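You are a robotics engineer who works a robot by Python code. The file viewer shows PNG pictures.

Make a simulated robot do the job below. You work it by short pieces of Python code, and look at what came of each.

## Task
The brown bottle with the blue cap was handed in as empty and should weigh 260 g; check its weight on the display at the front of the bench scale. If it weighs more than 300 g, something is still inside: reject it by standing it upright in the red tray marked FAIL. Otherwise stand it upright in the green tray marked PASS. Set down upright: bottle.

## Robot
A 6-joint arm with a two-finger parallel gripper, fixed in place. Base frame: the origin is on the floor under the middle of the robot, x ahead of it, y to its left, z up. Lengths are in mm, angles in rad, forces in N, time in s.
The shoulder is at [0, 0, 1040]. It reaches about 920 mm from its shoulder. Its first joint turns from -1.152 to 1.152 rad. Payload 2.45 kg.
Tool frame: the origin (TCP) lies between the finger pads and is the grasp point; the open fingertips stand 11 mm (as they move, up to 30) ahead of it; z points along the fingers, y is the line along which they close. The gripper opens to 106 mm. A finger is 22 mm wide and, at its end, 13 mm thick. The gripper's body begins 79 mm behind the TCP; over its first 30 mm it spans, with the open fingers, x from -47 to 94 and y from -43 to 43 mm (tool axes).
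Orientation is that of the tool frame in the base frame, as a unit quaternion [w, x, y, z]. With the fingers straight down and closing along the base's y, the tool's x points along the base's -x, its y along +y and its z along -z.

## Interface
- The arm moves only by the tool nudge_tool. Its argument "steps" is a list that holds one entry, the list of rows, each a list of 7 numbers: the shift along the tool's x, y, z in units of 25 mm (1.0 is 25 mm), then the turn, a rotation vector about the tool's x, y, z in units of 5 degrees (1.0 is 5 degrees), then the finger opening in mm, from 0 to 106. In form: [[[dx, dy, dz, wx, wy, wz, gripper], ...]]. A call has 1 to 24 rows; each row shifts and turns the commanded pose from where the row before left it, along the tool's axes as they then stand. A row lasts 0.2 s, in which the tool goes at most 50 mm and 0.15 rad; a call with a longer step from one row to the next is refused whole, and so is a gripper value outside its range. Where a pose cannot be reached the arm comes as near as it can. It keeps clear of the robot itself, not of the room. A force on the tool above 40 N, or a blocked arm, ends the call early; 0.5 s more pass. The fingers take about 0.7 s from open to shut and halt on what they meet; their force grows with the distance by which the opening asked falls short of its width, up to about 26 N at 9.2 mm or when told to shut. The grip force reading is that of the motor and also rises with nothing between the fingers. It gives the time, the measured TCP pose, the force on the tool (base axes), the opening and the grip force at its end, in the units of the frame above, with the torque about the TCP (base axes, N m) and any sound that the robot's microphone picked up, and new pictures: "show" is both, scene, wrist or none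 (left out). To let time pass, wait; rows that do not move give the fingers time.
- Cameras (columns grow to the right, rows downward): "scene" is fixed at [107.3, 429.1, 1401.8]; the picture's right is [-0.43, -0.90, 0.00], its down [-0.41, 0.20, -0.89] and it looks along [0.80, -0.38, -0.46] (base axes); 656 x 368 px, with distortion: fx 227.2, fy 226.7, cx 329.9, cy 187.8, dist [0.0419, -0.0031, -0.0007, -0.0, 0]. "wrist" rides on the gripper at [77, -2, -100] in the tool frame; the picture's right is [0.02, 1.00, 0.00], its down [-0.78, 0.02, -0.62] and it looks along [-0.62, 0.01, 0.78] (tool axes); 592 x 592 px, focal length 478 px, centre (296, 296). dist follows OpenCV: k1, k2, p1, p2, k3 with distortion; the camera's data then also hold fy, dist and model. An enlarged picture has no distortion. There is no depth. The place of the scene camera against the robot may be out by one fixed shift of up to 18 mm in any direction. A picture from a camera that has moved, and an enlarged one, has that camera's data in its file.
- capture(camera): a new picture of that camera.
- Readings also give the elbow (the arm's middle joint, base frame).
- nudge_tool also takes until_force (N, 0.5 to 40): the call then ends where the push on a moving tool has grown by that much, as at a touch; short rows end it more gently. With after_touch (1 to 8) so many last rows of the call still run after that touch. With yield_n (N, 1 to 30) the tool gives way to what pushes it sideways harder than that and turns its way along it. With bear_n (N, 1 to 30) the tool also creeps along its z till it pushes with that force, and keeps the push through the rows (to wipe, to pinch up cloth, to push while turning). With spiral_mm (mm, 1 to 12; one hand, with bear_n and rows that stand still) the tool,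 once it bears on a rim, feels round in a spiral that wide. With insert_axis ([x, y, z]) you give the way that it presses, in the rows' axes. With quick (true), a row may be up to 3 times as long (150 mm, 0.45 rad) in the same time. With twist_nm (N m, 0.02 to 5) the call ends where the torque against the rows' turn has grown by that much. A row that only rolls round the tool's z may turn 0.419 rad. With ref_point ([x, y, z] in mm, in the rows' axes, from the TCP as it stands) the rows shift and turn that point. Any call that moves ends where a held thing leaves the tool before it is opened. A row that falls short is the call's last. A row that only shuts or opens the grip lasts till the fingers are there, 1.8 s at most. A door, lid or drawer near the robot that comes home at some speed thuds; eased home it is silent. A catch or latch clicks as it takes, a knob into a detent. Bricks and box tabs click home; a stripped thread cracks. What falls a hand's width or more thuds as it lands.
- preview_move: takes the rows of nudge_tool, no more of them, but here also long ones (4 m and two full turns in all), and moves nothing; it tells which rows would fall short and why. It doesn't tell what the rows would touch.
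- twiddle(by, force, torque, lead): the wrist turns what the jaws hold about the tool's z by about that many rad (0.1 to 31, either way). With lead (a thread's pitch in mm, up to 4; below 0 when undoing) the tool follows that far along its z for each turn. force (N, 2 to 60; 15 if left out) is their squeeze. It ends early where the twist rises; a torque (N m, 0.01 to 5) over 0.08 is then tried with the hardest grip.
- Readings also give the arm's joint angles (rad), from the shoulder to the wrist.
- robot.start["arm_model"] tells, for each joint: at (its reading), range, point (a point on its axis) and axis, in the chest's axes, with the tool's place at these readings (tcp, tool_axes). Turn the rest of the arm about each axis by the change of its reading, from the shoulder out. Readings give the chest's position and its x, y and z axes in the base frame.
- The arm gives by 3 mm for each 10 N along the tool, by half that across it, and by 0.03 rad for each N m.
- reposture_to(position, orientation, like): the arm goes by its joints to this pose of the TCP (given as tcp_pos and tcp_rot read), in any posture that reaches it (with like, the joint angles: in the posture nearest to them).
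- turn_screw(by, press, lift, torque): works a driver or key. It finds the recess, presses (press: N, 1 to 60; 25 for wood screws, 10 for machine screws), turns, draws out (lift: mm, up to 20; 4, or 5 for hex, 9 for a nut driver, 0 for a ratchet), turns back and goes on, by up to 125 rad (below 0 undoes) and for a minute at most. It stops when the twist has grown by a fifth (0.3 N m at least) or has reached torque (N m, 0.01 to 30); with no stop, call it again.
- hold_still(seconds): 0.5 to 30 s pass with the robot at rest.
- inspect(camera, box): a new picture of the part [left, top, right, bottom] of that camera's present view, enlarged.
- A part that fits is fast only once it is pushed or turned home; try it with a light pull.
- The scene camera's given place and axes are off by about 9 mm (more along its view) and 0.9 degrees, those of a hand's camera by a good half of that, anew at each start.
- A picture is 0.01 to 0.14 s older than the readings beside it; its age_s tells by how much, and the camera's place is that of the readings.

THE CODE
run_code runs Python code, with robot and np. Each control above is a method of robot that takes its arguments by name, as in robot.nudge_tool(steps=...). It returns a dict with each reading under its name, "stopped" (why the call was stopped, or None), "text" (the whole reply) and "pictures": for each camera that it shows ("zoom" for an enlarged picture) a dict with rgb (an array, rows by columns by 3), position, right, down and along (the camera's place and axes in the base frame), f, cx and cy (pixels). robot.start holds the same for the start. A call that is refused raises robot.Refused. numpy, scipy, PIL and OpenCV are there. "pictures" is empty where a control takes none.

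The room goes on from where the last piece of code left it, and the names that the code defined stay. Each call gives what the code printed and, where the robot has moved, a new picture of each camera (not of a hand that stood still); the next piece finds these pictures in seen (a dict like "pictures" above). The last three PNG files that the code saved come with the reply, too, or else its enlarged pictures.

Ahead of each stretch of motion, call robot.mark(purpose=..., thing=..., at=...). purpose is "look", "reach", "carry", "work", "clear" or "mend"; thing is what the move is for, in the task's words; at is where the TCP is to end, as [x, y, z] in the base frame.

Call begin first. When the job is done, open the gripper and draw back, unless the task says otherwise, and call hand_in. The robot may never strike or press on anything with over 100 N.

Request:
begin()

```text
The code runs in /workdir/runs/start0.
time_s: 0.0
tcp_pos: [395.3, 138.0, 1159.5]
tcp_rot: [-0.001, 0.0, 1.0, 0.001]
wrist_force: [0.1, 0.2, 0.0]
ft_torque: [0.02, -0.02, -0.01]
grip_width: 105.9
finger_force: 0.1
joint angles: [-0.335, 0.108, 0.0, 1.447, 0.0, 1.571, 0.335]
elbow: [29.8, 12.5, 1353.0]
chest position: [-0.3, 0.8, 1040.4]
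chest axes: [[1.0, 0.0, 0.0], [0.0, 1.0, 0.0], [0.0, 0.0, 1.0]]
at 0 s; pictures: scene, wrist
```

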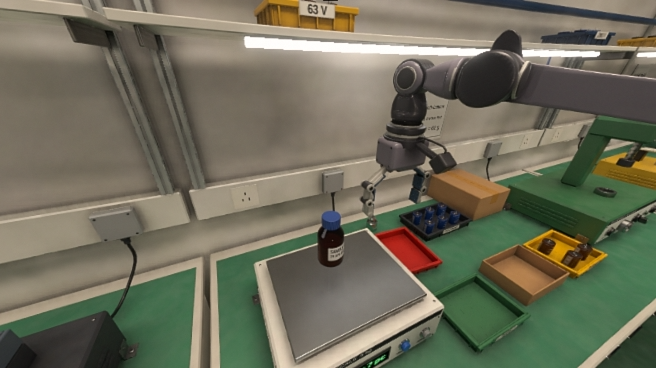

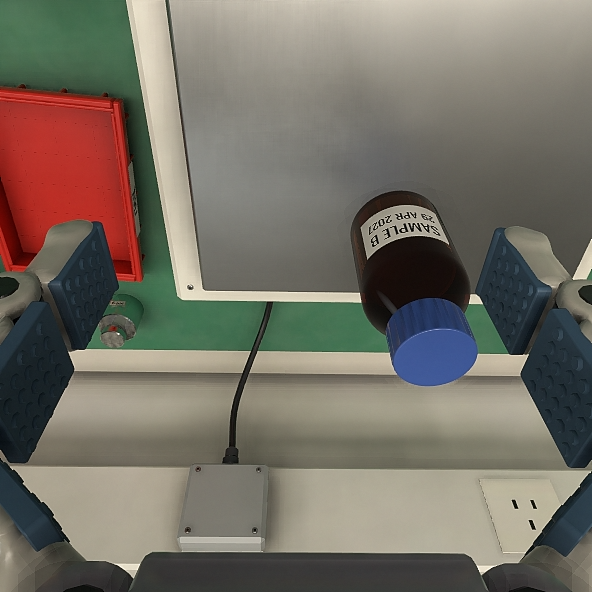

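```python
print(robot.start.keys())
print(robot.start['arm_model'])
for c,p in robot.start['pictures'].items():
    print(c,{k:v for k,v in p.items() if k!='rgb'})
from PIL import Image
def save(r,name):
    p=r['pictures']
    k=list(p.keys())[0]
    Image.fromarray(p[k]['rgb']).save(name)
    return p[k]
z1=save(robot.inspect(camera='scene',box=[335,310,445,368]),'z1.png')
z2=save(robot.inspect(camera='scene',box=[360,200,560,360]),'z2.png')
z3=save(robot.inspect(camera='scene',box=[285,195,375,285]),'z3.png')
print({k:v for k,v in z1.items() if k!='rgb'}, z1['rgb'].shape)
```

```text
dict_keys(['stopped', 'text', 'time_s', 'tcp_pos', 'tcp_rot', 'wrist_force', 'ft_torque', 'grip_width', 'finger_force', 'joint angles', 'elbow', 'chest position', 'chest axes', 'pictures', 'arm_model'])
{'at': [-0.33598, 0.10838, 0.0, 1.44688, -0.00017, 1.5708, 0.3358], 'range': [[-1.11701, 1.11701], [-0.90757, 1.46608], [0.0, 0.0], [0.48869, 2.9147], [-2.86234, 2.86234], [-2.00713, 2.00713], [-3.00197, 3.00197]], 'point': [[0.0, 0.0, -115.0], [0.0, 0.0, 0.0], [9.6, 3.3, 93.1], [31.9, 11.1, 310.2], [301.7, 105.3, 345.8], [396.1, 138.3, 345.8], [396.1, 138.3, 281.8]], 'axis': [[0.0, 0.0, -1.0], [0.0, 0.0, 0.0], [0.0, 0.0, 0.0], [0.0, 0.0, 0.0], [0.9441, 0.3296, 0.0], [-0.3296, 0.9441, -0.0001], [0.0001, -0.0001, -1.0]], 'slides': [False, False, False, False, False, False, False], 'tcp': [396.1, 138.3, 119.8], 'tool_axes': [[-1.0, -0.0001, -0.0001], [0.0, 1.0, -0.0001], [0.0001, -0.0001, -1.0]]}
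scene {'position': array([ 107.3,  429.1, 1401.8]), 'right': array([-0.4288, -0.9034,  0.    ]), 'down': array([-0.4147,  0.1968, -0.8884]), 'along': array([ 0.8026, -0.3809, -0.459 ]), 'f': 227.2, 'cx': 329.9, 'cy': 187.8, 'fy': 226.7, 'dist': array([ 0.0419, -0.0031, -0.0007, -0.    ,  0.    ]), 'model': 'radial', 'age_s': 0.043}
wrist {'position': array([ 318.7,  137.8, 1259.8]), 'right': array([-0.0219,  0.9998, -0.0017]), 'down': array([0.7829, 0.0182, 0.6219]), 'along': array([ 0.6217,  0.0123, -0.7831]), 'f': 478.5, 'cx': 296.0, 'cy': 296.0, 'age_s': 0.02}
{'position': array([ 107.3,  429.1, 1401.8]), 'right': array([-0.4288, -0.9034,  0.    ]), 'down': array([-0.4147,  0.1968, -0.8884]), 'along': array([ 0.8026, -0.3809, -0.459 ]), 'f': 1381.9, 'cx': -30.3, 'cy': -715.9, 'age_s': 0.043} (373, 656, 3)
at 0 s; pictures: z1.png, z2.png, z3.png
```

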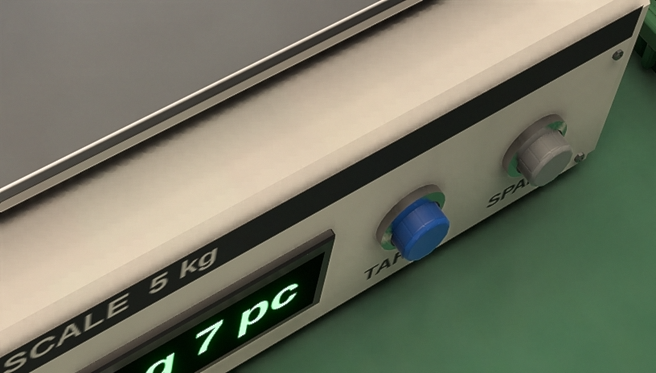

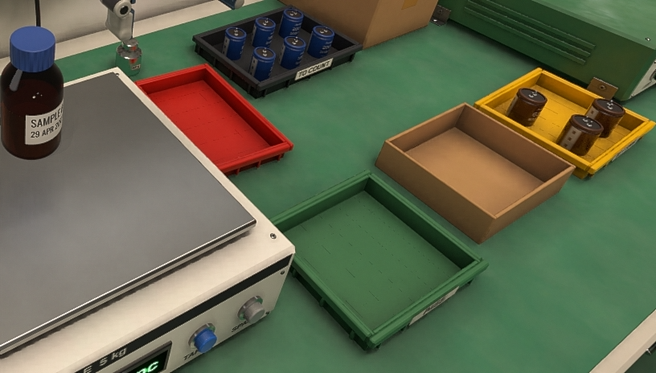

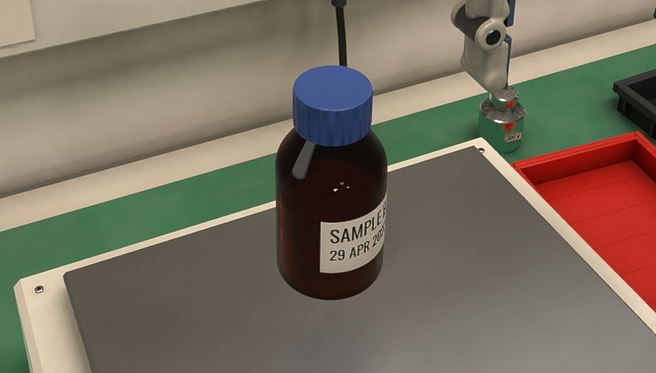

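```python
import cv2
from scipy.spatial.transform import Rotation as R
S0=robot.start['pictures']['scene']; W0=robot.start['pictures']['wrist']
def ray(p,u,v):
    if 'dist' in p and p.get('dist') is not None:
        K=np.array([[p['f'],0,p['cx']],[0,p.get('fy',p['f']),p['cy']],[0,0,1]])
        x,y=cv2.undistortPoints(np.array([[[u,v]]],float),K,np.array(p['dist']))[0,0]
    else:
        x=(u-p['cx'])/p['f']; y=(v-p['cy'])/p['f']
    d=np.array(p['right'])*x+np.array(p['down'])*y+np.array(p['along'])
    return np.array(p['position']),d/np.linalg.norm(d)
def tri(*rs):
    A=np.zeros((3,3));b=np.zeros(3)
    for o,d in rs:
        M=np.eye(3)-np.outer(d,d);A+=M;b+=M@o
    x=np.linalg.solve(A,b)
    return x.round(1),[round(float(np.linalg.norm(np.cross(x-o,d))),1) for o,d in rs]
def onz(p,u,v,z):
    o,d=ray(p,u,v);return (o+d*(z-o[2])/d[2]).round(1)
def proj(p,X):
    d=np.array(X)-p['position'];z=d@p['along']
    return np.array([p['cx']+p['f']*(d@p['right'])/z,p['cy']+p['f']*(d@p['down'])/z])
print('cap top',tri(ray(z3,333,88),ray(W0,434,357)))
print('screw back right',tri(ray(z3,481,150),ray(W0,190,287)))
print('plate corner back right',tri(ray(z3,474,146),ray(W0,202,290)))
print('weight top',tri(ray(z3,503,93),ray(W0,113,338)))
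print('red back left corner',tri(ray(z3,513,163),ray(W0,142,280)))
w1=save(robot.inspect(camera='wrist',box=[320,170,520,400]),'w1.png')
w2=save(robot.inspect(camera='wrist',box=[0,70,230,360]),'w2.png')
z4=save(robot.inspect(camera='scene',box=[240,220,460,368]),'z4.png')
```

```text
cap top (array([ 522.8,  223.3, 1072.8]), [10.2, 10.2])
screw back right (array([596.4,  50.8, 917.3]), [12.1, 12.1])
plate corner back right (array([588.3,  64.5, 931.6]), [11.8, 11.8])
weight top (array([720.9, -63.6, 858.8]), [13.6, 13.6])
red back left corner (array([636.4, -15.8, 853.2]), [11.6, 11.6])
at 0 s; pictures: w1.png, w2.png, z4.png
```

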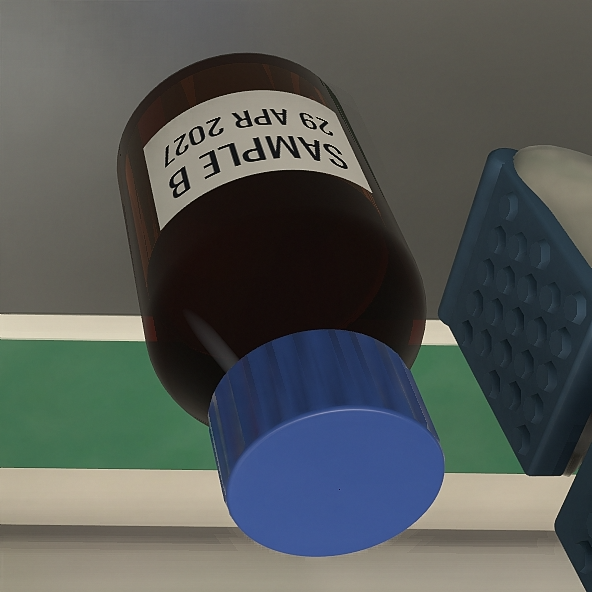

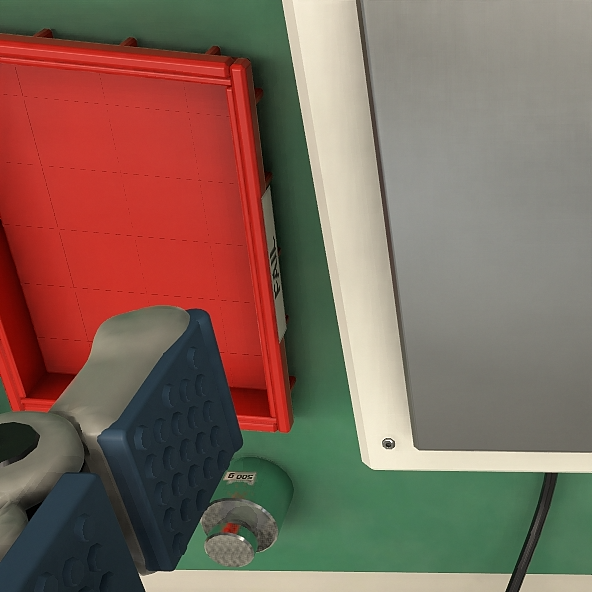

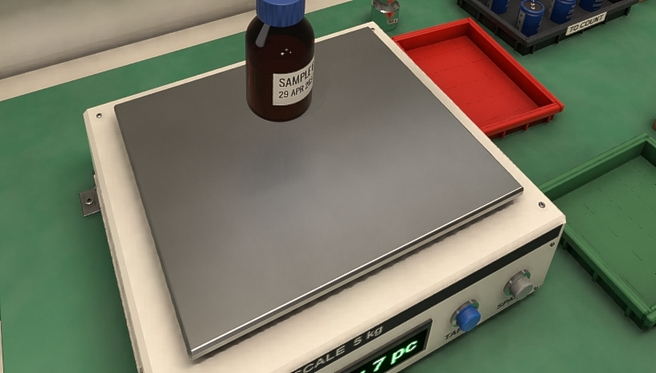

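```python
for z in (920,935,950):
    print(z,[onz(z4,*uv,z) for uv in [(523,190),(191,358),(115,104),(369,26)]])
    print('   housing',[onz(z4,*uv,z-12) for uv in [(565,217),(84,111),(542,205)]])
    print('   wrist',onz(W0,202,290,z),onz(W0,166,0,z), onz(W0,592,240,z))
z5=save(robot.inspect(camera='scene',box=[345,120,465,240]),'z5.png')
for X in ([395.3,138+53+6,1148.5],[395.3,138-53-6,1148.5],[395.3,138,1159.5],[318.7,137.8,1259.8]):
    print(proj(z5,X))
print(robot.start['text'])
```

```text
920 [array([344.9,  60. , 920. ]), array([344.2, 386.5, 920. ]), array([620.3, 385.1, 920. ]), array([616.7,  53.7, 920. ])]
   housing [array([312.9,  37.6, 908. ]), array([637.3, 417.6, 908. ]), array([331.1,  47. , 908. ])]
   wrist [583.5  58.6 920. ] [360.4  59.  920. ] [523.5 387.1 920. ]
935 [array([337.5,  71.5, 935. ]), array([336.9, 387.9, 935. ]), array([604.4, 386.5, 935. ]), array([600.8,  65.4, 935. ])]
   housing [array([306.7,  49.5, 923. ]), array([621.2, 418. , 923. ]), array([324.3,  58.6, 923. ])]
   wrist [571.9  62.1 935. ] [358.6  62.5 935. ] [514.5 376.1 935. ]
950 [array([330.1,  83. , 950. ]), array([329.5, 389.2, 950. ]), array([588.4, 387.9, 950. ]), array([584.9,  77.1, 950. ])]
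   housing [array([300.4,  61.4, 938. ]), array([605.1, 418.3, 938. ]), array([317.5,  70.2, 938. ])]
   wrist [560.2  65.6 950. ] [356.7  66.  950. ] [505.4 365.1 950. ]
[237.13106585 307.71900796]
[380.84494886 264.47518768]
[314.90900814 270.621376  ]
[450.05292632 171.9705905 ]
time_s: 0.0
tcp_pos: [395.3, 138.0, 1159.5]
tcp_rot: [-0.001, 0.0, 1.0, 0.001]
wrist_force: [0.1, 0.2, 0.0]
ft_torque: [0.02, -0.02, -0.01]
grip_width: 105.9
finger_force: 0.1
joint angles: [-0.335, 0.108, 0.0, 1.447, 0.0, 1.571, 0.335]
elbow: [29.8, 12.5, 1353.0]
chest position: [-0.3, 0.8, 1040.4]
chest axes: [[1.0, 0.0, 0.0], [0.0, 1.0, 0.0], [0.0, 0.0, 1.0]]
at 0 s; pictures: z5.png
```

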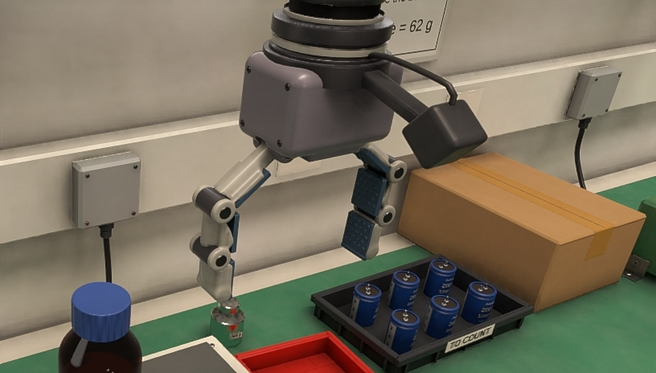

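```python
def onx(p,u,v,x):
    o,d=ray(p,u,v);return (o+d*(x-o[0])/d[0]).round(1)
for uv in [(333,232),(318,302),(160,368),(420,228),(647,5),(585,160)]:
    print(uv,onx(z1,*uv,302))
def q2R(q): return R.from_quat([q[1],q[2],q[3],q[0]])
DOWN=q2R([0,0,1,0])
def rows_from(p0,R0,P,Rs,G):
    rows=[];p=np.array(p0,float);r=R0
    for pp,rr,g in zip(P,Rs,G):
        d=r.inv().apply(np.array(pp)-p)/25
        w=(r.inv()*rr).as_rotvec()/np.radians(5)
        rows.append([*map(float,d),*map(float,w),float(g)]);p=np.array(pp,float);r=rr
    return rows
def bez(ctrl,n=400):
    t=np.linspace(0,1,n)[:,None];C=[np.array(c,float)[None]*np.ones((n,1)) for c in ctrl]
    while len(C)>1: C=[(1-t)*a+t*b for a,b in zip(C[:-1],C[1:])]
    return C[0]
def plan(st,ctrl,R1,g,n):
    p0=np.array(st['tcp_pos'],float);R0=q2R(st['tcp_rot'])
    C=bez([p0]+list(ctrl));s=np.r_[0,np.cumsum(np.linalg.norm(np.diff(C,axis=0),axis=1))]
    t=np.arange(1,n+1)/n;u=0.5-0.5*np.cos(np.pi*t)
    P=np.stack([np.interp(u*s[-1],s,C[:,i]) for i in range(3)],1)
    dr=(R0.inv()*R1).as_rotvec()
    Rs=[R0*R.from_rotvec(dr*k) for k in u]
    G=[g]*n if np.isscalar(g) else g
    return rows_from(p0,R0,P,Rs,G),P
st=robot.start
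rows,P=plan(st,[[245,245,1085]],DOWN,106,8)
print(np.round(rows,2))
print(robot.preview_move(steps=[rows])['text'])
zs=save(robot.inspect(camera='scene',box=[410,85,470,145]),'zs.png')
```

```text
(333, 232) [302.  196.9 888.7]
(318, 302) [302.  197.1 844.6]
(160, 368) [302.  265.7 863.8]
(420, 228) [302.  151.7 855.2]
(647, 5) [302.   55.8 924.3]
(585, 160) [302.   61.6 831.3]
[[  0.23   0.16   0.11   0.    -0.     0.   106.  ]
 [  0.65   0.46   0.33   0.    -0.     0.   106.  ]
 [  0.97   0.69   0.49   0.    -0.     0.   106.  ]
 [  1.15   0.82   0.57   0.    -0.     0.   106.  ]
 [  1.15   0.82   0.57   0.    -0.     0.   106.  ]
 [  0.97   0.69   0.48   0.    -0.     0.   106.  ]
 [  0.65   0.46   0.32   0.    -0.     0.   106.  ]
 [  0.23   0.16   0.11   0.    -0.     0.   106.  ]]
every row is in reach
at 0 s; pictures: scene, wrist, zs.png
```

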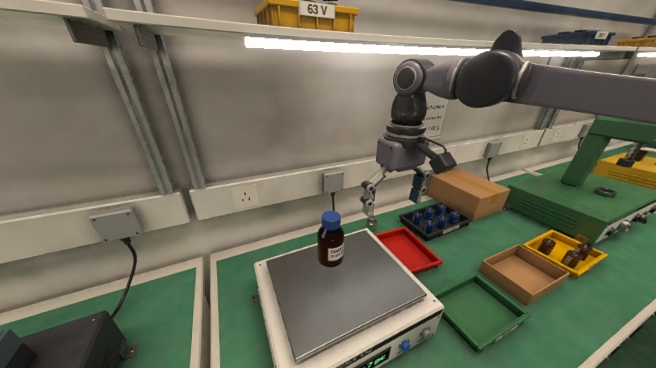

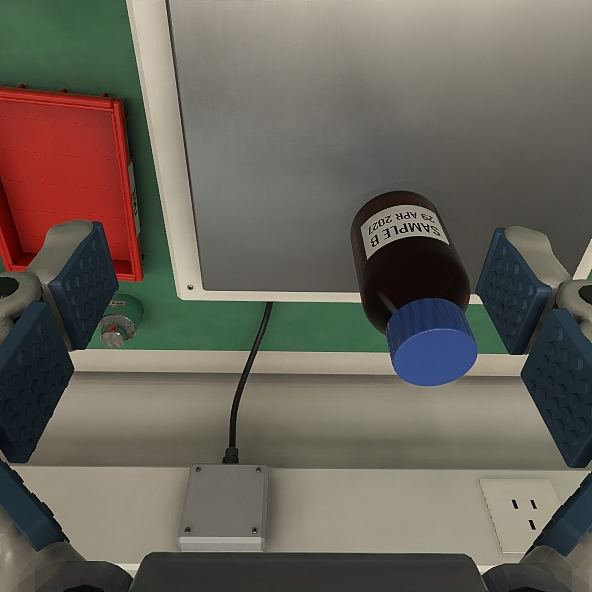

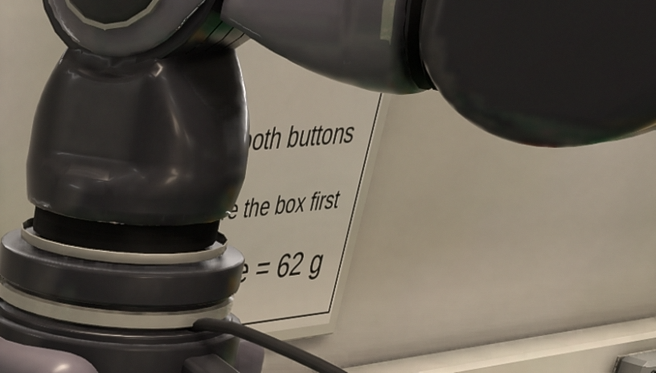

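```python
tgt=[250,245,1085]
rows,P=plan(st,[tgt],DOWN,106,8)
robot.mark(purpose='look',thing='display of the bench scale',at=tgt)
st=robot.nudge_tool(steps=[rows],show='both')
print(st['text'])
W1=st['pictures']['wrist'];S1=st['pictures']['scene']
```

```text
time_s: 2.1
tcp_pos: [251.6, 244.5, 1084.4]
tcp_rot: [0.0, 0.0, 1.0, 0.0]
wrist_force: [0.0, 0.4, 0.1]
ft_torque: [-0.02, 0.02, -0.01]
grip_width: 105.9
finger_force: 0.1
joint angles: [-0.773, -0.113, 0.0, 1.707, -0.002, 1.571, 0.773]
elbow: [-26.6, -24.8, 1351.2]
joints allow a turn about the tool's z of: [2.094, -3.665]
chest position: [-0.3, 0.8, 1040.4]
chest axes: [[1.0, 0.0, 0.0], [0.0, 1.0, 0.0], [0.0, 0.0, 1.0]]
at 2 s; pictures: scene, wrist
```

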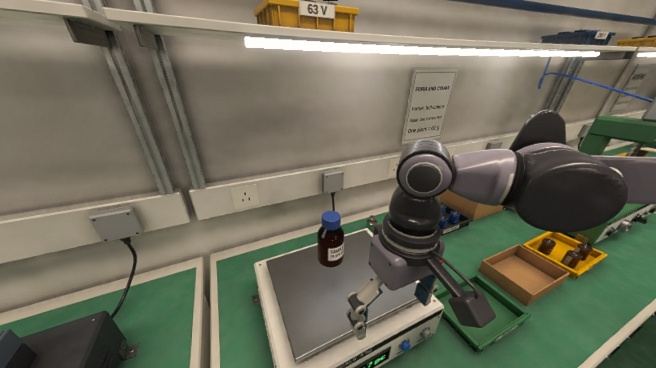

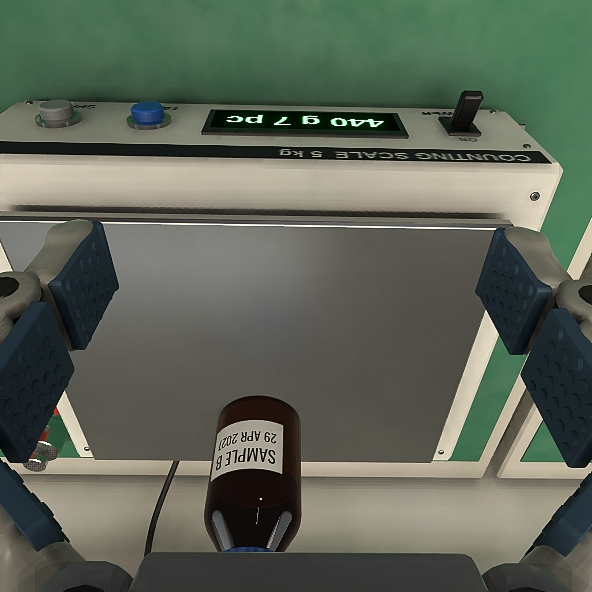

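```python
r=robot.inspect(camera='wrist',box=[190,60,420,180]);p=list(r['pictures'].values())[0]
Image.fromarray(p['rgb'][::-1,::-1]).save('disp.png')
w3=save(robot.inspect(camera='wrist',box=[165,380,345,560]),'w3.png')
w4=save(robot.inspect(camera='wrist',box=[0,380,120,500]),'w4.png')
print({k:v for k,v in W1.items() if k!='rgb'})
```

```text
{'position': array([ 173.2,  243.5, 1183.9]), 'right': array([-2.160e-02,  9.998e-01, -5.000e-04]), 'down': array([0.783 , 0.0172, 0.6218]), 'along': array([ 0.6217,  0.0131, -0.7832]), 'f': 478.5, 'cx': 296.0, 'cy': 296.0, 'age_s': 0.017}
at 2 s; pictures: disp.png, w3.png, w4.png
```

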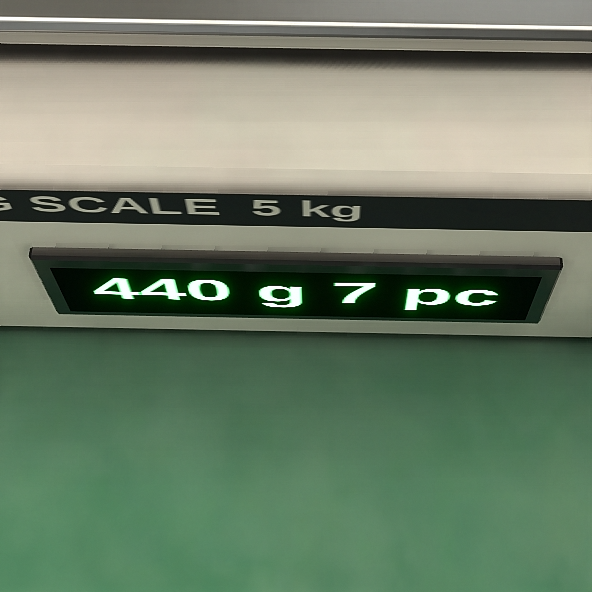

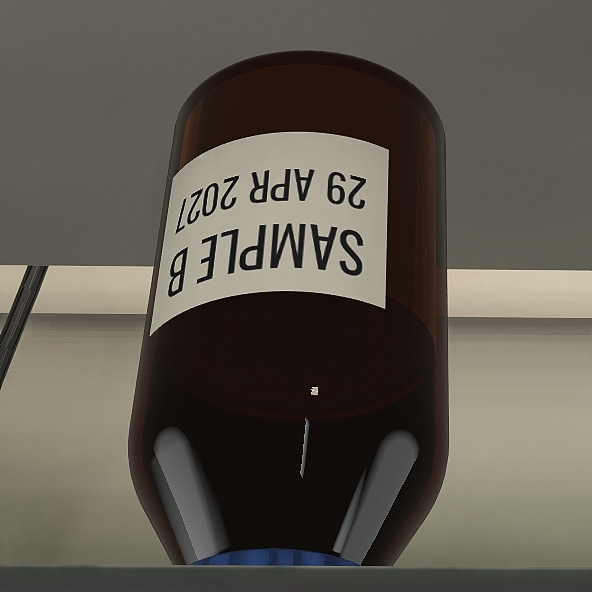

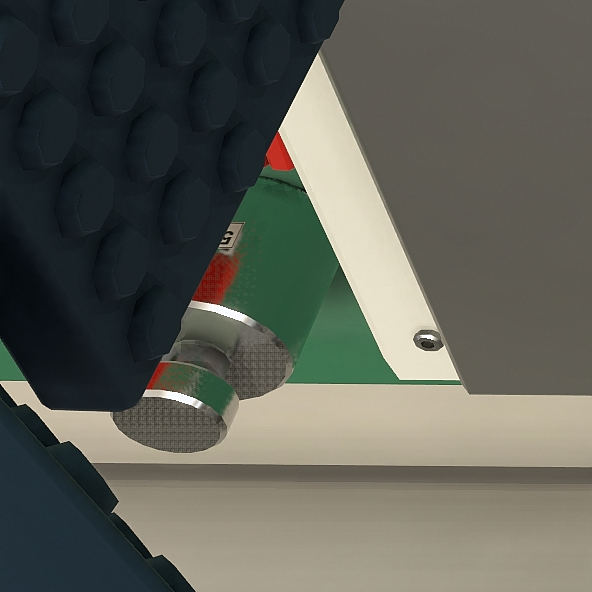

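```python
print('screw',tri(ray(w2,388,443),ray(w4,428,339)))
print('plate corner',tri(ray(w2,414,449),ray(w4,469,393)))
print('weight top',tri(ray(w2,230,550),ray(w4,169,424)))
print('label corner low',tri(ray(w1,337,112),ray(w3,389,150)))
print('label corner high',tri(ray(w1,372,193),ray(w3,385,309)))
print('label corner high2',tri(ray(w1,161,230),ray(w3,150,336)))
# bundle: correct the scene camera by a shift + small turn
from scipy.optimize import least_squares
obs=[ # (scene pic,uv),(wrist obs...)
 ((z3,481,150),[(w2,388,443),(w4,428,339)]),
 ((z3,474,146),[(w2,414,449),(w4,469,393)]),
 ((z3,503,93),[(w2,230,550),(w4,169,424)]),
 ((z3,320,273),[(w1,337,112),(w3,389,150)]),
 ((z3,320,222),[(w1,372,193),(w3,385,309)]),
 ((z3,333,88),[(w1,335,482)]),
 ((z3,513,163),[(w2,291,431)]),
 ((z3,39,289),[(W1,441,452)]),
 ((z1,333,232),[(W1,202,134)]),
]
def cam_adj(p,a):
    q=dict(p);r=R.from_rotvec(a[3:6]);q['position']=p['position']+a[:3]
    for k in('right','down','along'):q[k]=r.apply(p[k])
    return q
X0=[tri(ray(*s),*[ray(*w) for w in ws])[0] for s,ws in obs]
def res(x):
    a=x[:6];X=x[6:].reshape(-1,3);o=[]
    for (s,ws),Xi in zip(obs,X):
        oo,d=ray(cam_adj(s[0],a),s[1],s[2]);o+=list(np.cross(Xi-oo,d))
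        for w in ws:
            oo,d=ray(*w);o+=list(np.cross(Xi-oo,d))
    o+=list(a[:3]/14)+list(a[3:]/0.012)
    return np.array(o)
sol=least_squares(res,np.r_[np.zeros(6),np.ravel(X0)]);A=sol.x[:6]
print(A.round(3),np.abs(sol.fun).max());print(sol.x[6:].reshape(-1,3).round(1))
z6=save(robot.inspect(camera='scene',box=[360,210,460,290]),'z6.png')
```

```text
screw (array([590.6,  44.9, 906.8]), [0.2, 0.2])
plate corner (array([579.8,  61.2, 925.4]), [0.8, 0.8])
weight top (array([714.8, -70.4, 849.8]), [0.3, 0.3])
label corner low (array([482.3, 240.4, 956.3]), [0.2, 0.2])
label corner high (array([483.1, 240.3, 996.7]), [0.0, 0.0])
label corner high2 (array([495.7, 188.6, 996.3]), [0.1, 0.1])
[-1.1365e+01 -3.8680e+00 -7.7720e+00 -9.0000e-03  1.5000e-02  1.0000e-03] 1.2618061560638842
[[ 591.2   44.9  906.8]
 [ 579.8   61.2  925.3]
 [ 717.1  -71.3  848.3]
 [ 482.4  240.5  956. ]
 [ 483.4  240.4  996.4]
 [ 511.3  220.  1070. ]
 [ 634.6  -24.5  839.1]
 [ 590.3  397.2  906.3]
 [ 287.3  183.6  869. ]]
at 2 s; pictures: z6.png
```

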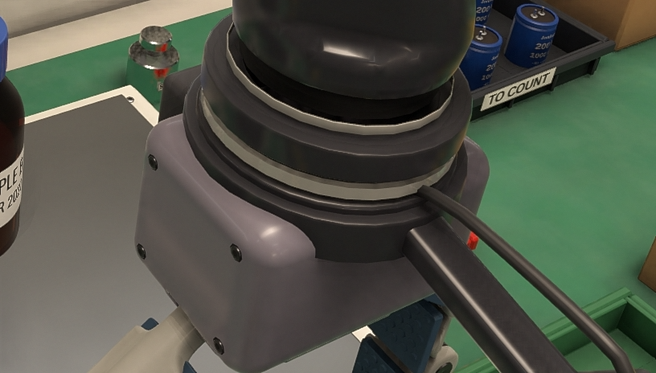

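```python
z2a=cam_adj(z2,A);z3a=cam_adj(z3,A);z4a=cam_adj(z4,A)
print('red corners rim',[onz(z2a,*uv,839) for uv in [(207,65),(294,146),(133,81)]])
print('wrist',[onz(w2,*uv,839) for uv in [(291,431),(248,59),(12,412),(0,35)]])
print('inner floor corner',tri(ray(z2a,203,81),ray(w2,46,373)))
print('tray foot',[onz(z2a,279,159,z) for z in (800,810,815)])
print('weight base', [onz(z3a,501,152,z) for z in (800,810,815)])
def overlay(p,rings,name):
    im=p['rgb'].copy()
    for (cx,cy,z,r) in rings:
        for t in np.linspace(0,2*np.pi,60):
            u=proj(p,[cx+r*np.cos(t),cy+r*np.sin(t),z]);cv2.circle(im,(int(u[0]),int(u[1])),1,(0,255,255),-1)
    Image.fromarray(im).save(name)
bx,by=512,220
rings=[(bx,by,1070,22),(bx,by,1046,22),(bx,by,1015,33),(bx,by,927,31),(bx,by,996,33)]
overlay(w1,rings,'o1.png');overlay(w3,rings,'o2.png');overlay(z3a,rings,'o3.png')
```

```text
red corners rim [array([ 619.6, -159.4,  839. ]), array([ 429. , -144.6,  839. ]), array([636.3, -22.1, 839. ])]
wrist [array([635.8, -24.3, 839. ]), array([443.1,  -8. , 839. ]), array([ 626.7, -169.8,  839. ]), array([ 435.9, -107.5,  839. ])]
inner floor corner (array([ 640.3, -181.6,  781.8]), [0.5, 0.5])
tray foot [array([ 443.5, -144.5,  800. ]), array([ 437.7, -134.9,  810. ]), array([ 434.7, -130.1,  815. ])]
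weight base [array([690. , -55.2, 800. ]), array([680. , -47.1, 810. ]), array([675., -43., 815.])]
at 2 s; pictures: o1.png, o2.png, o3.png
```

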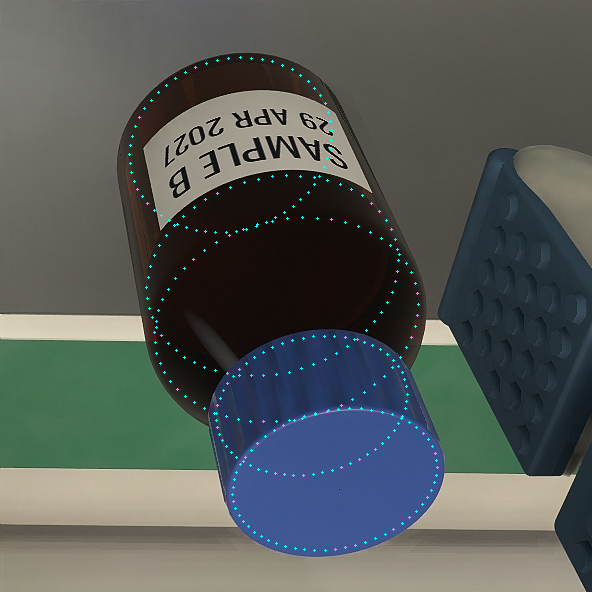

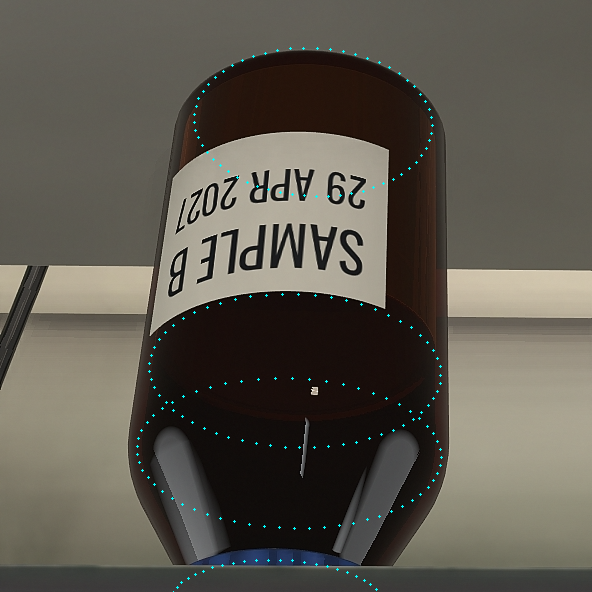

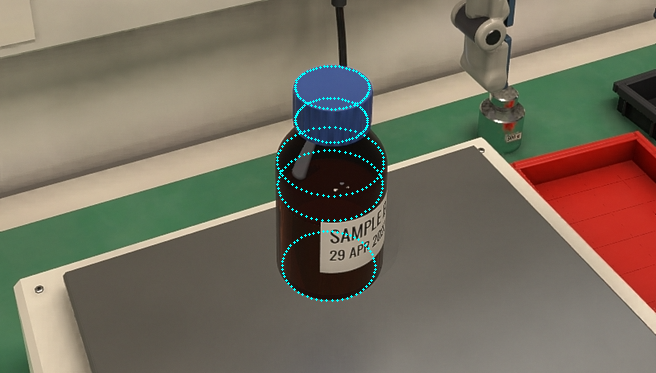

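```python
T0=np.array(robot.start['tcp_pos']);R0=q2R(robot.start['tcp_rot'])
def tool_on(u,v,axis,val):
    o,d=ray(W0,u,v);o=R0.inv().apply(o-T0);d=R0.inv().apply(d)
    return (o+d*(val-o[axis])/d[axis]).round(1)
for uv in [(103,222),(119,287),(85,348),(50,285),(45,302),(74,370),(25,463),(497,228),(476,290),(511,354),(552,289),(553,308),(521,374),(567,466)]:
    print(uv,tool_on(*uv,1,-53 if uv[0]<296 else 53))
for uv in [(0,462),(66,538),(38,550),(533,543),(592,472)]:
    print(uv,tool_on(*uv,0,11),tool_on(*uv,0,-11))
z5a=cam_adj(z5,A)
for uv in [(222,300),(219,260),(225,213),(268,172),(240,203),(358,257),(357,150),(378,177),(285,160)]:
    print(uv,onx(z5a,*uv,395.3-11)-T0,onx(z5a,*uv,395.3)-T0)
z7=save(robot.inspect(camera='scene',box=[335,255,455,345]),'z7.png')
```

```text
(103, 222) [  8.3 -53.   17.3]
(119, 287) [-14.1 -53.   16.7]
(85, 348) [-12.1 -53.  -11.9]
(50, 285) [ 11.9 -53.  -16.6]
(45, 302) [ 10.3 -53.  -20.5]
(74, 370) [-12.  -53.  -19.6]
(25, 463) [-10.9 -53.  -45.8]
(497, 228) [14.5 53.   7.9]
(476, 290) [-6.2 53.   8.3]
(511, 354) [ -4.4  53.  -19. ]
(552, 289) [ 18.5  53.  -23.1]
(553, 308) [ 15.8  53.  -25.9]
(521, 374) [ -4.3  53.  -25.5]
(567, 466) [ -3.9  53.  -49.1]
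(0, 462) [ 11.  -43.6 -59.3] [-11.  -58.1 -45.7]
(66, 538) [ 11.  -29.4 -70.4] [-11.  -39.2 -60.5]
(38, 550) [ 11.  -32.5 -72. ] [-11.  -43.3 -62.6]
(533, 543) [ 11.   33.4 -70.2] [-11.   44.6 -60.2]
(592, 472) [ 11.   46.7 -59.5] [-11.   62.3 -45.8]
(222, 300) [-11.   62.3 -15.2] [  0.   53.7 -24.7]
(219, 260) [-11.   67.9  15. ] [ 0.  59.6  6.6]
(225, 213) [-11.   67.4  46.3] [ 0.  59.  39.1]
(268, 172) [-11.   40.5  67. ] [ 0.  31.1 60.6]
(240, 203) [-11.   57.7  50.7] [ 0.  48.9 43.6]
(358, 257) [-11.  -46.  -11.5] [  0.  -58.7 -20.9]
(357, 150) [-11.  -25.3  69.4] [  0.  -37.3  63.1]
(378, 177) [-11.  -48.2  47.1] [  0. -61.  40.]
(285, 160) [-11.   29.4  72.5] [ 0.  19.6 66.3]
at 2 s; pictures: z7.png
```

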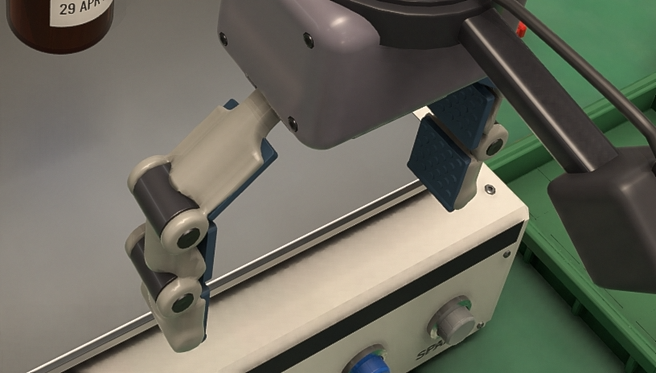

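```python
print('scale front bottom',onx(W1,300,103,289),onx(W1,300,103,292))
print('table gap corner',onz(W1,483,462,790),onz(W1,483,462,800))
for z in (775,785,795,805):
    print(z,'floor corner',onz(z2a,203,81,z),onz(w2,46,373,z))
Image.fromarray(z2['rgb'][50:200,110:310]).resize((1000,750),Image.BICUBIC).save('a.png')
Image.fromarray(z3['rgb'][70:300,450:656]).resize((824,920),Image.BICUBIC).save('b.png')
TILT=R.from_rotvec([0,-np.radians(30),0])*DOWN
zt=TILT.apply([0,0,1]);print(zt)
grasp=np.array([508,218,1003.]);pre=grasp-70*zt
rows,P=plan(st,[[370,228,1100],pre-40*zt,pre],TILT,106,9)
print(P.round(0));print(np.round(rows,2))
r=robot.preview_move(steps=[rows]);print(r['text'])
```

```text
scale front bottom [289.  249.  792.2] [292.  249.1 782.1]
table gap corner [787.2 527.8 790. ] [771.6 520.6 800. ]
775 floor corner [ 646.8 -188.2  775. ] [ 644.5 -186.4  775. ]
785 floor corner [ 638.  -178.3  785. ] [ 637.7 -179.7  785. ]
795 floor corner [ 629.1 -168.4  795. ] [ 631. -173.  795.]
805 floor corner [ 620.2 -158.5  805. ] [ 624.3 -166.3  805. ]
[ 0.5        0.        -0.8660254]
[[ 258.  244. 1085.]
 [ 278.  241. 1088.]
 [ 309.  237. 1091.]
 [ 346.  232. 1093.]
 [ 386.  227. 1094.]
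 [ 423.  222. 1090.]
 [ 453.  219. 1081.]
 [ 469.  218. 1069.]
 [ 473.  218. 1064.]]
[[-2.70e-01 -4.00e-02 -4.00e-02  0.00e+00 -1.80e-01  0.00e+00  1.06e+02]
 [-7.90e-01 -1.10e-01 -8.00e-02  0.00e+00 -5.20e-01  0.00e+00  1.06e+02]
 [-1.22e+00 -1.70e-01 -5.00e-02  0.00e+00 -8.00e-01  0.00e+00  1.06e+02]
 [-1.50e+00 -2.00e-01  1.00e-01  0.00e+00 -9.80e-01  0.00e+00  1.06e+02]
 [-1.56e+00 -2.00e-01  3.30e-01  0.00e+00 -1.04e+00  0.00e+00  1.06e+02]
 [-1.38e+00 -1.80e-01  5.90e-01  0.00e+00 -9.80e-01  0.00e+00  1.06e+02]
 [-9.50e-01 -1.20e-01  7.80e-01  0.00e+00 -8.00e-01  0.00e+00  1.06e+02]
 [-3.70e-01 -5.00e-02  7.10e-01  0.00e+00 -5.20e-01  0.00e+00  1.06e+02]
 [-3.00e-02 -0.00e+00  2.80e-01  0.00e+00 -1.80e-01  0.00e+00  1.06e+02]]
every row is in reach
at 2 s; pictures: scene, wrist, a.png, b.png
```

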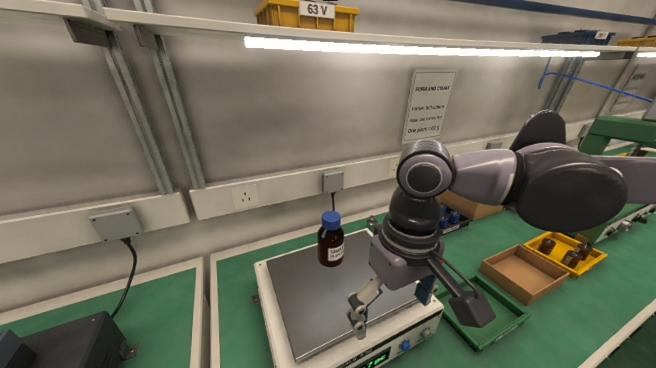

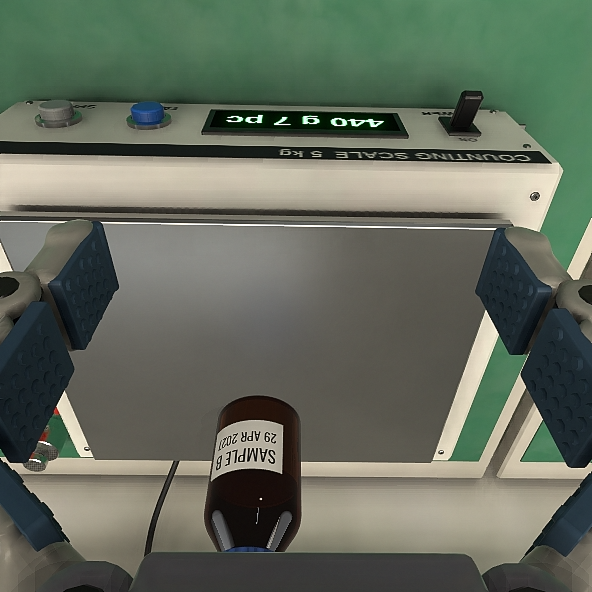

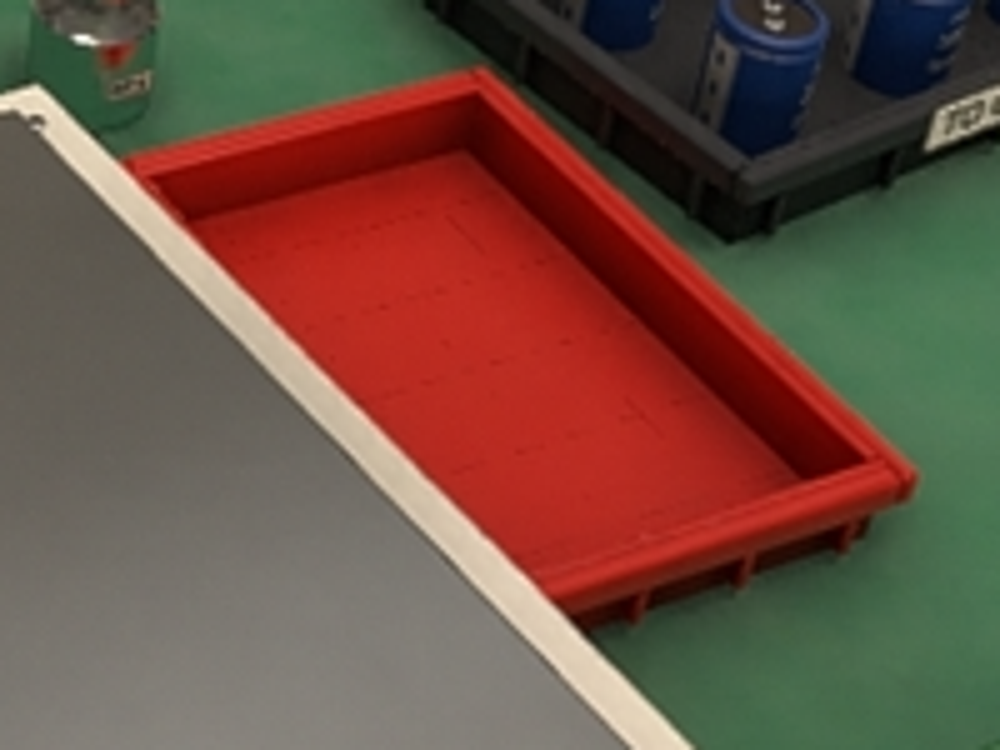

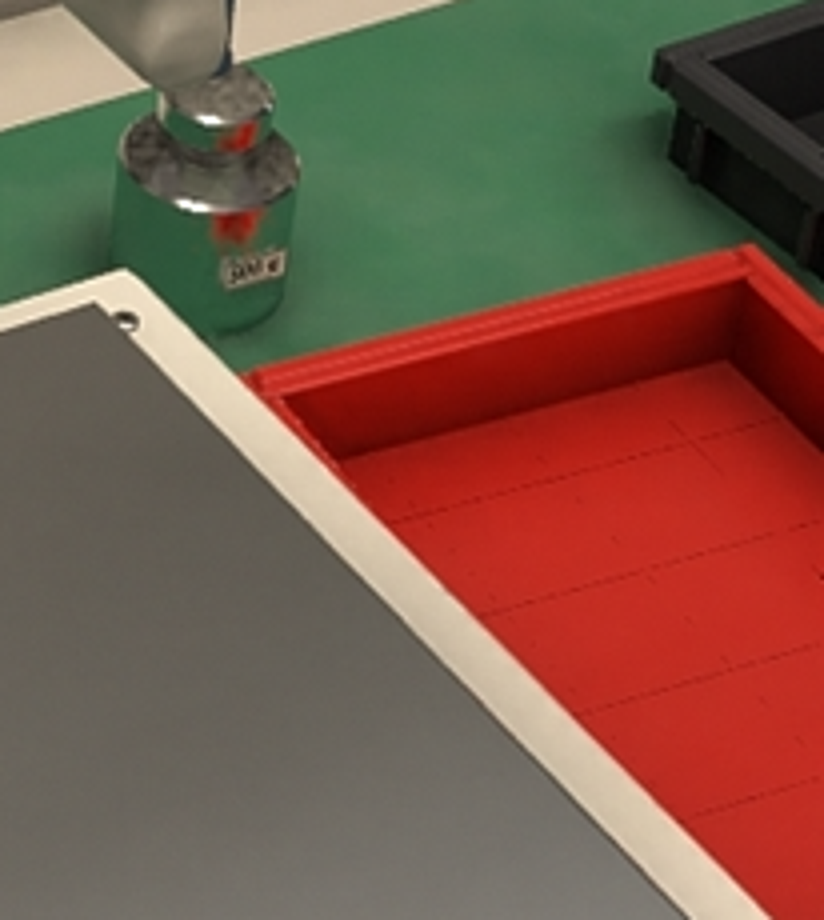

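```python
robot.mark(purpose='reach',thing='brown bottle with the blue cap',at=grasp.tolist())
st=robot.nudge_tool(steps=[rows],show='both')
print(st['text'])
W2=st['pictures']['wrist'];S2=st['pictures']['scene']
rings=[(512,219,1070,23),(512,219,1044,23),(512,219,1015,35),(512,219,927,32),(512,219,996,35)]
overlay(W2,rings,'o1.png')
```

```text
time_s: 4.3
tcp_pos: [474.3, 218.3, 1063.9]
tcp_rot: [0.259, -0.001, 0.966, -0.001]
wrist_force: [-0.2, -0.5, 0.4]
ft_torque: [0.0, -0.01, 0.01]
grip_width: 105.9
finger_force: 0.1
joint angles: [-0.546, 0.152, 0.0, 1.885, -0.295, 1.129, 0.611]
elbow: [43.1, 24.6, 1347.5]
joints allow a turn about the tool's z of: [2.269, -3.491]
chest position: [-0.3, 0.8, 1040.4]
chest axes: [[1.0, 0.0, 0.0], [0.0, 1.0, 0.0], [0.0, 0.0, 1.0]]
at 4 s; pictures: scene, wrist, o1.png
```

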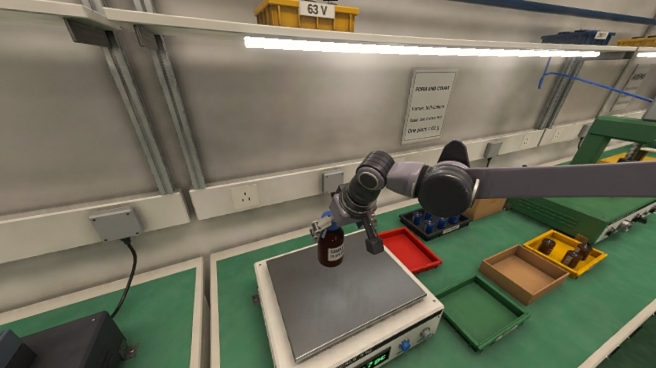

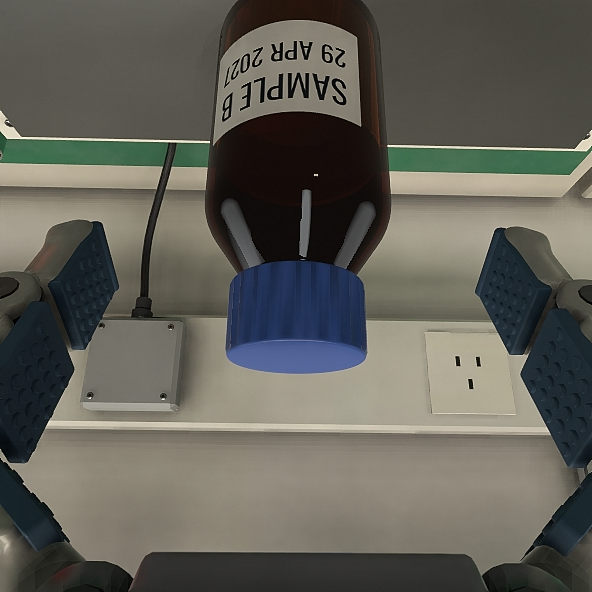

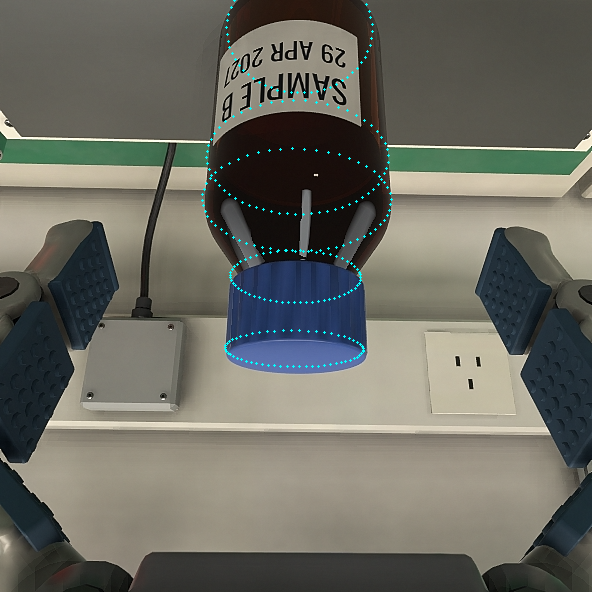

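```python
print('cap top',tri(ray(w1,335,482),ray(W2,296.5,356.5)))
print('label',tri(ray(w1,372,193),ray(w3,385,309),ray(W2,361,126)),tri(ray(w1,337,112),ray(w3,389,150),ray(W2,358,37)))
print('rim far right corner',tri(ray(z2a,206.5,64),ray(w2,12,412)))
z8=save(robot.inspect(camera='scene',box=[365,215,455,285]),'z8.png')
z9=save(robot.inspect(camera='scene',box=[290,180,390,280]),'z9.png')
for z in (815,820):
    print([onz(w2,*uv,z) for uv in [(291,431),(248,59),(12,412)]],[onz(z2a,*uv,z) for uv in [(206.5,64),(293,145)]])
```

```text
cap top (array([ 509.4,  219.4, 1072.3]), [0.3, 0.3])
label (array([483.3, 240.1, 997.7]), [0.7, 1.1, 1.7]) (array([483.2, 240.3, 956.7]), [1.0, 1.0, 1.9])
rim far right corner (array([ 647.3, -189.6,  811.6]), [0.7, 0.7])
[array([653.9, -33.5, 815. ]), array([450.2, -16.3, 815. ]), array([ 644.2, -187.4,  815. ])] [array([ 644.8, -185.8,  815. ]), array([ 445.4, -169.5,  815. ])]
[array([650.2, -31.6, 820. ]), array([448.8, -14.5, 820. ]), array([ 640.6, -183.7,  820. ])] [array([ 640.1, -180.5,  820. ]), array([ 442.3, -164.4,  820. ])]
at 4 s; pictures: z8.png, z9.png
```

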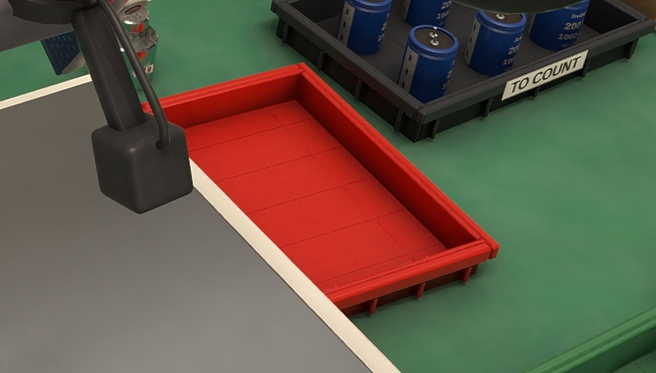

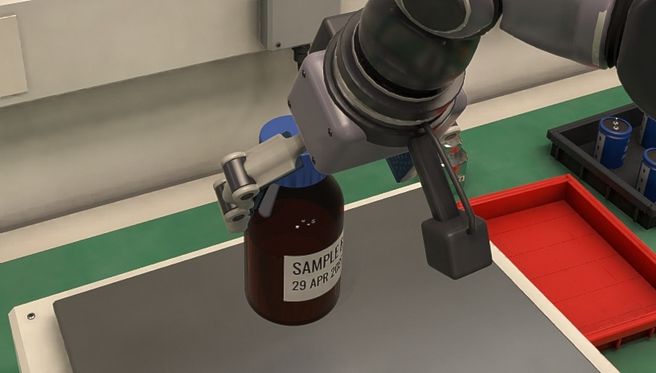

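```python
grasp=np.array([507,218.3,1005.])
rows,P=plan(st,[grasp],TILT,106,5)
rows+= [[0,0,0,0,0,0,0]]
robot.mark(purpose='reach',thing='brown bottle with the blue cap',at=grasp.tolist())
st=robot.nudge_tool(steps=[rows],show='both')
print(st['text'])
z9=save(robot.inspect(camera='scene',box=[290,180,390,280]),'z9.png')
```

```text
time_s: 6.6
tcp_pos: [506.8, 219.2, 1007.8]
tcp_rot: [0.261, 0.001, 0.965, 0.0]
wrist_force: [0.1, -0.1, 1.9]
ft_torque: [0.06, -0.04, 0.0]
grip_width: 67.5
finger_force: 25.1
joint angles: [-0.508, 0.307, 0.0, 2.063, -0.276, 1.114, 0.574]
elbow: [83.2, 48.0, 1336.5]
joints allow a turn about the tool's z of: [2.443, -3.491]
chest position: [-0.3, 0.8, 1040.4]
chest axes: [[1.0, 0.0, 0.0], [0.0, 1.0, 0.0], [0.0, 0.0, 1.0]]
at 7 s; pictures: scene, wrist, z9.png
```

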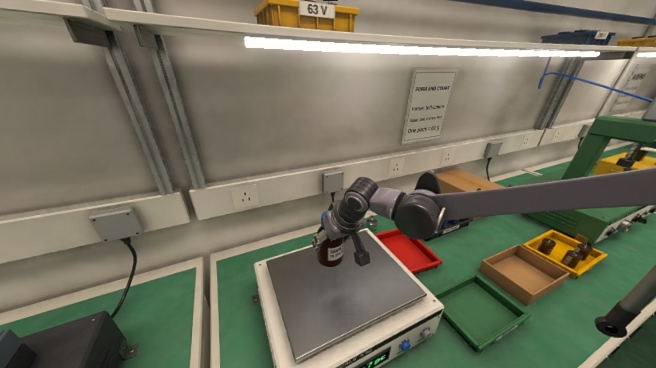

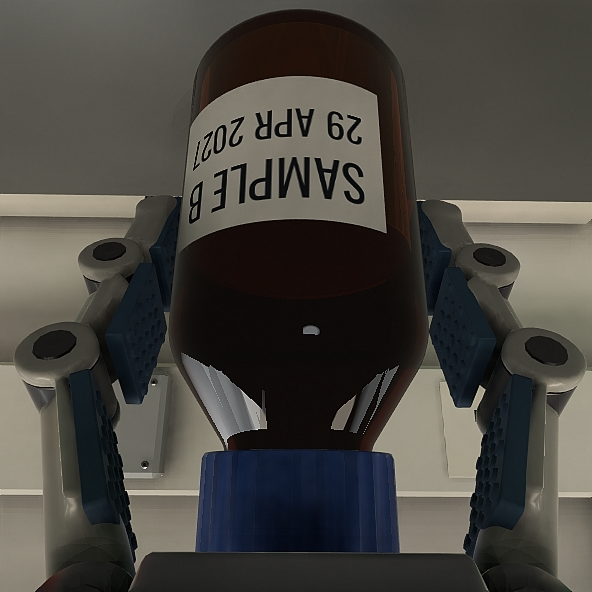

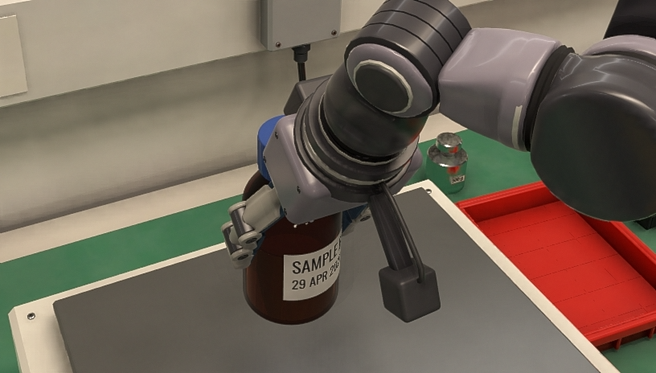

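```python
Rg=q2R(st['tcp_rot']);p0=np.array(st['tcp_pos'])
hover=np.array([544,-102,888.])
rows,P=plan(st,[[507,219,1110],[520,90,1060],[544,-102,1110],[544,-102,1020],hover],Rg,0,17)
print(P.round(0))
# bottle base must clear the scale (top 926, side at y~30)
ok=all((p[2]-82>926+20) or (p[1]+35<30-25) or (p[1]>190 and p[2]>=p0[2]) for p in P)
pv=robot.preview_move(steps=[rows])['text'];print(ok,pv,np.abs(np.linalg.norm(np.array(rows)[:,:3],axis=1)).max())
if ok and 'every row' in pv:
    robot.mark(purpose='carry',thing='brown bottle with the blue cap',at=[544,-102,864])
    st=robot.nudge_tool(steps=[rows],show='both')
    print(st['text'])
    W3=st['pictures']['wrist']
    save(robot.inspect(camera='scene',box=[335,310,445,368]),'z1b.png')
    z8=save(robot.inspect(camera='scene',box=[355,190,465,290]),'z8.png')
```

```text
[[ 507.  219. 1012.]
 [ 507.  218. 1024.]
 [ 508.  210. 1042.]
 [ 510.  189. 1059.]
 [ 514.  158. 1070.]
 [ 518.  120. 1075.]
 [ 522.   79. 1076.]
 [ 528.   35. 1073.]
 [ 533.   -9. 1064.]
 [ 538.  -49. 1047.]
 [ 541.  -79. 1019.]
 [ 543.  -94.  984.]
 [ 544. -100.  951.]
 [ 544. -102.  924.]
 [ 544. -102.  904.]
 [ 544. -102.  892.]
 [ 544. -102.  888.]]
True every row is in reach 1.794374257948319
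time_s: 10.3
tcp_pos: [541.8, -103.3, 885.3]
tcp_rot: [0.26, 0.0, 0.966, 0.002]
wrist_force: [0.6, 0.1, -4.4]
ft_torque: [-0.03, 0.0, 0.02]
grip_width: 67.5
finger_force: 25.6
joint angles: [0.236, 0.546, 0.0, 2.471, 0.136, 1.061, -0.269]
elbow: [156.6, -37.5, 1305.5]
joints allow a turn about the tool's z of: [3.142, -2.618]
chest position: [-0.3, 0.8, 1040.4]
chest axes: [[1.0, 0.0, -0.0001], [0.0, 1.0, 0.0], [0.0001, 0.0, 1.0]]
at 10 s; pictures: scene, wrist, z1b.png, z8.png
```

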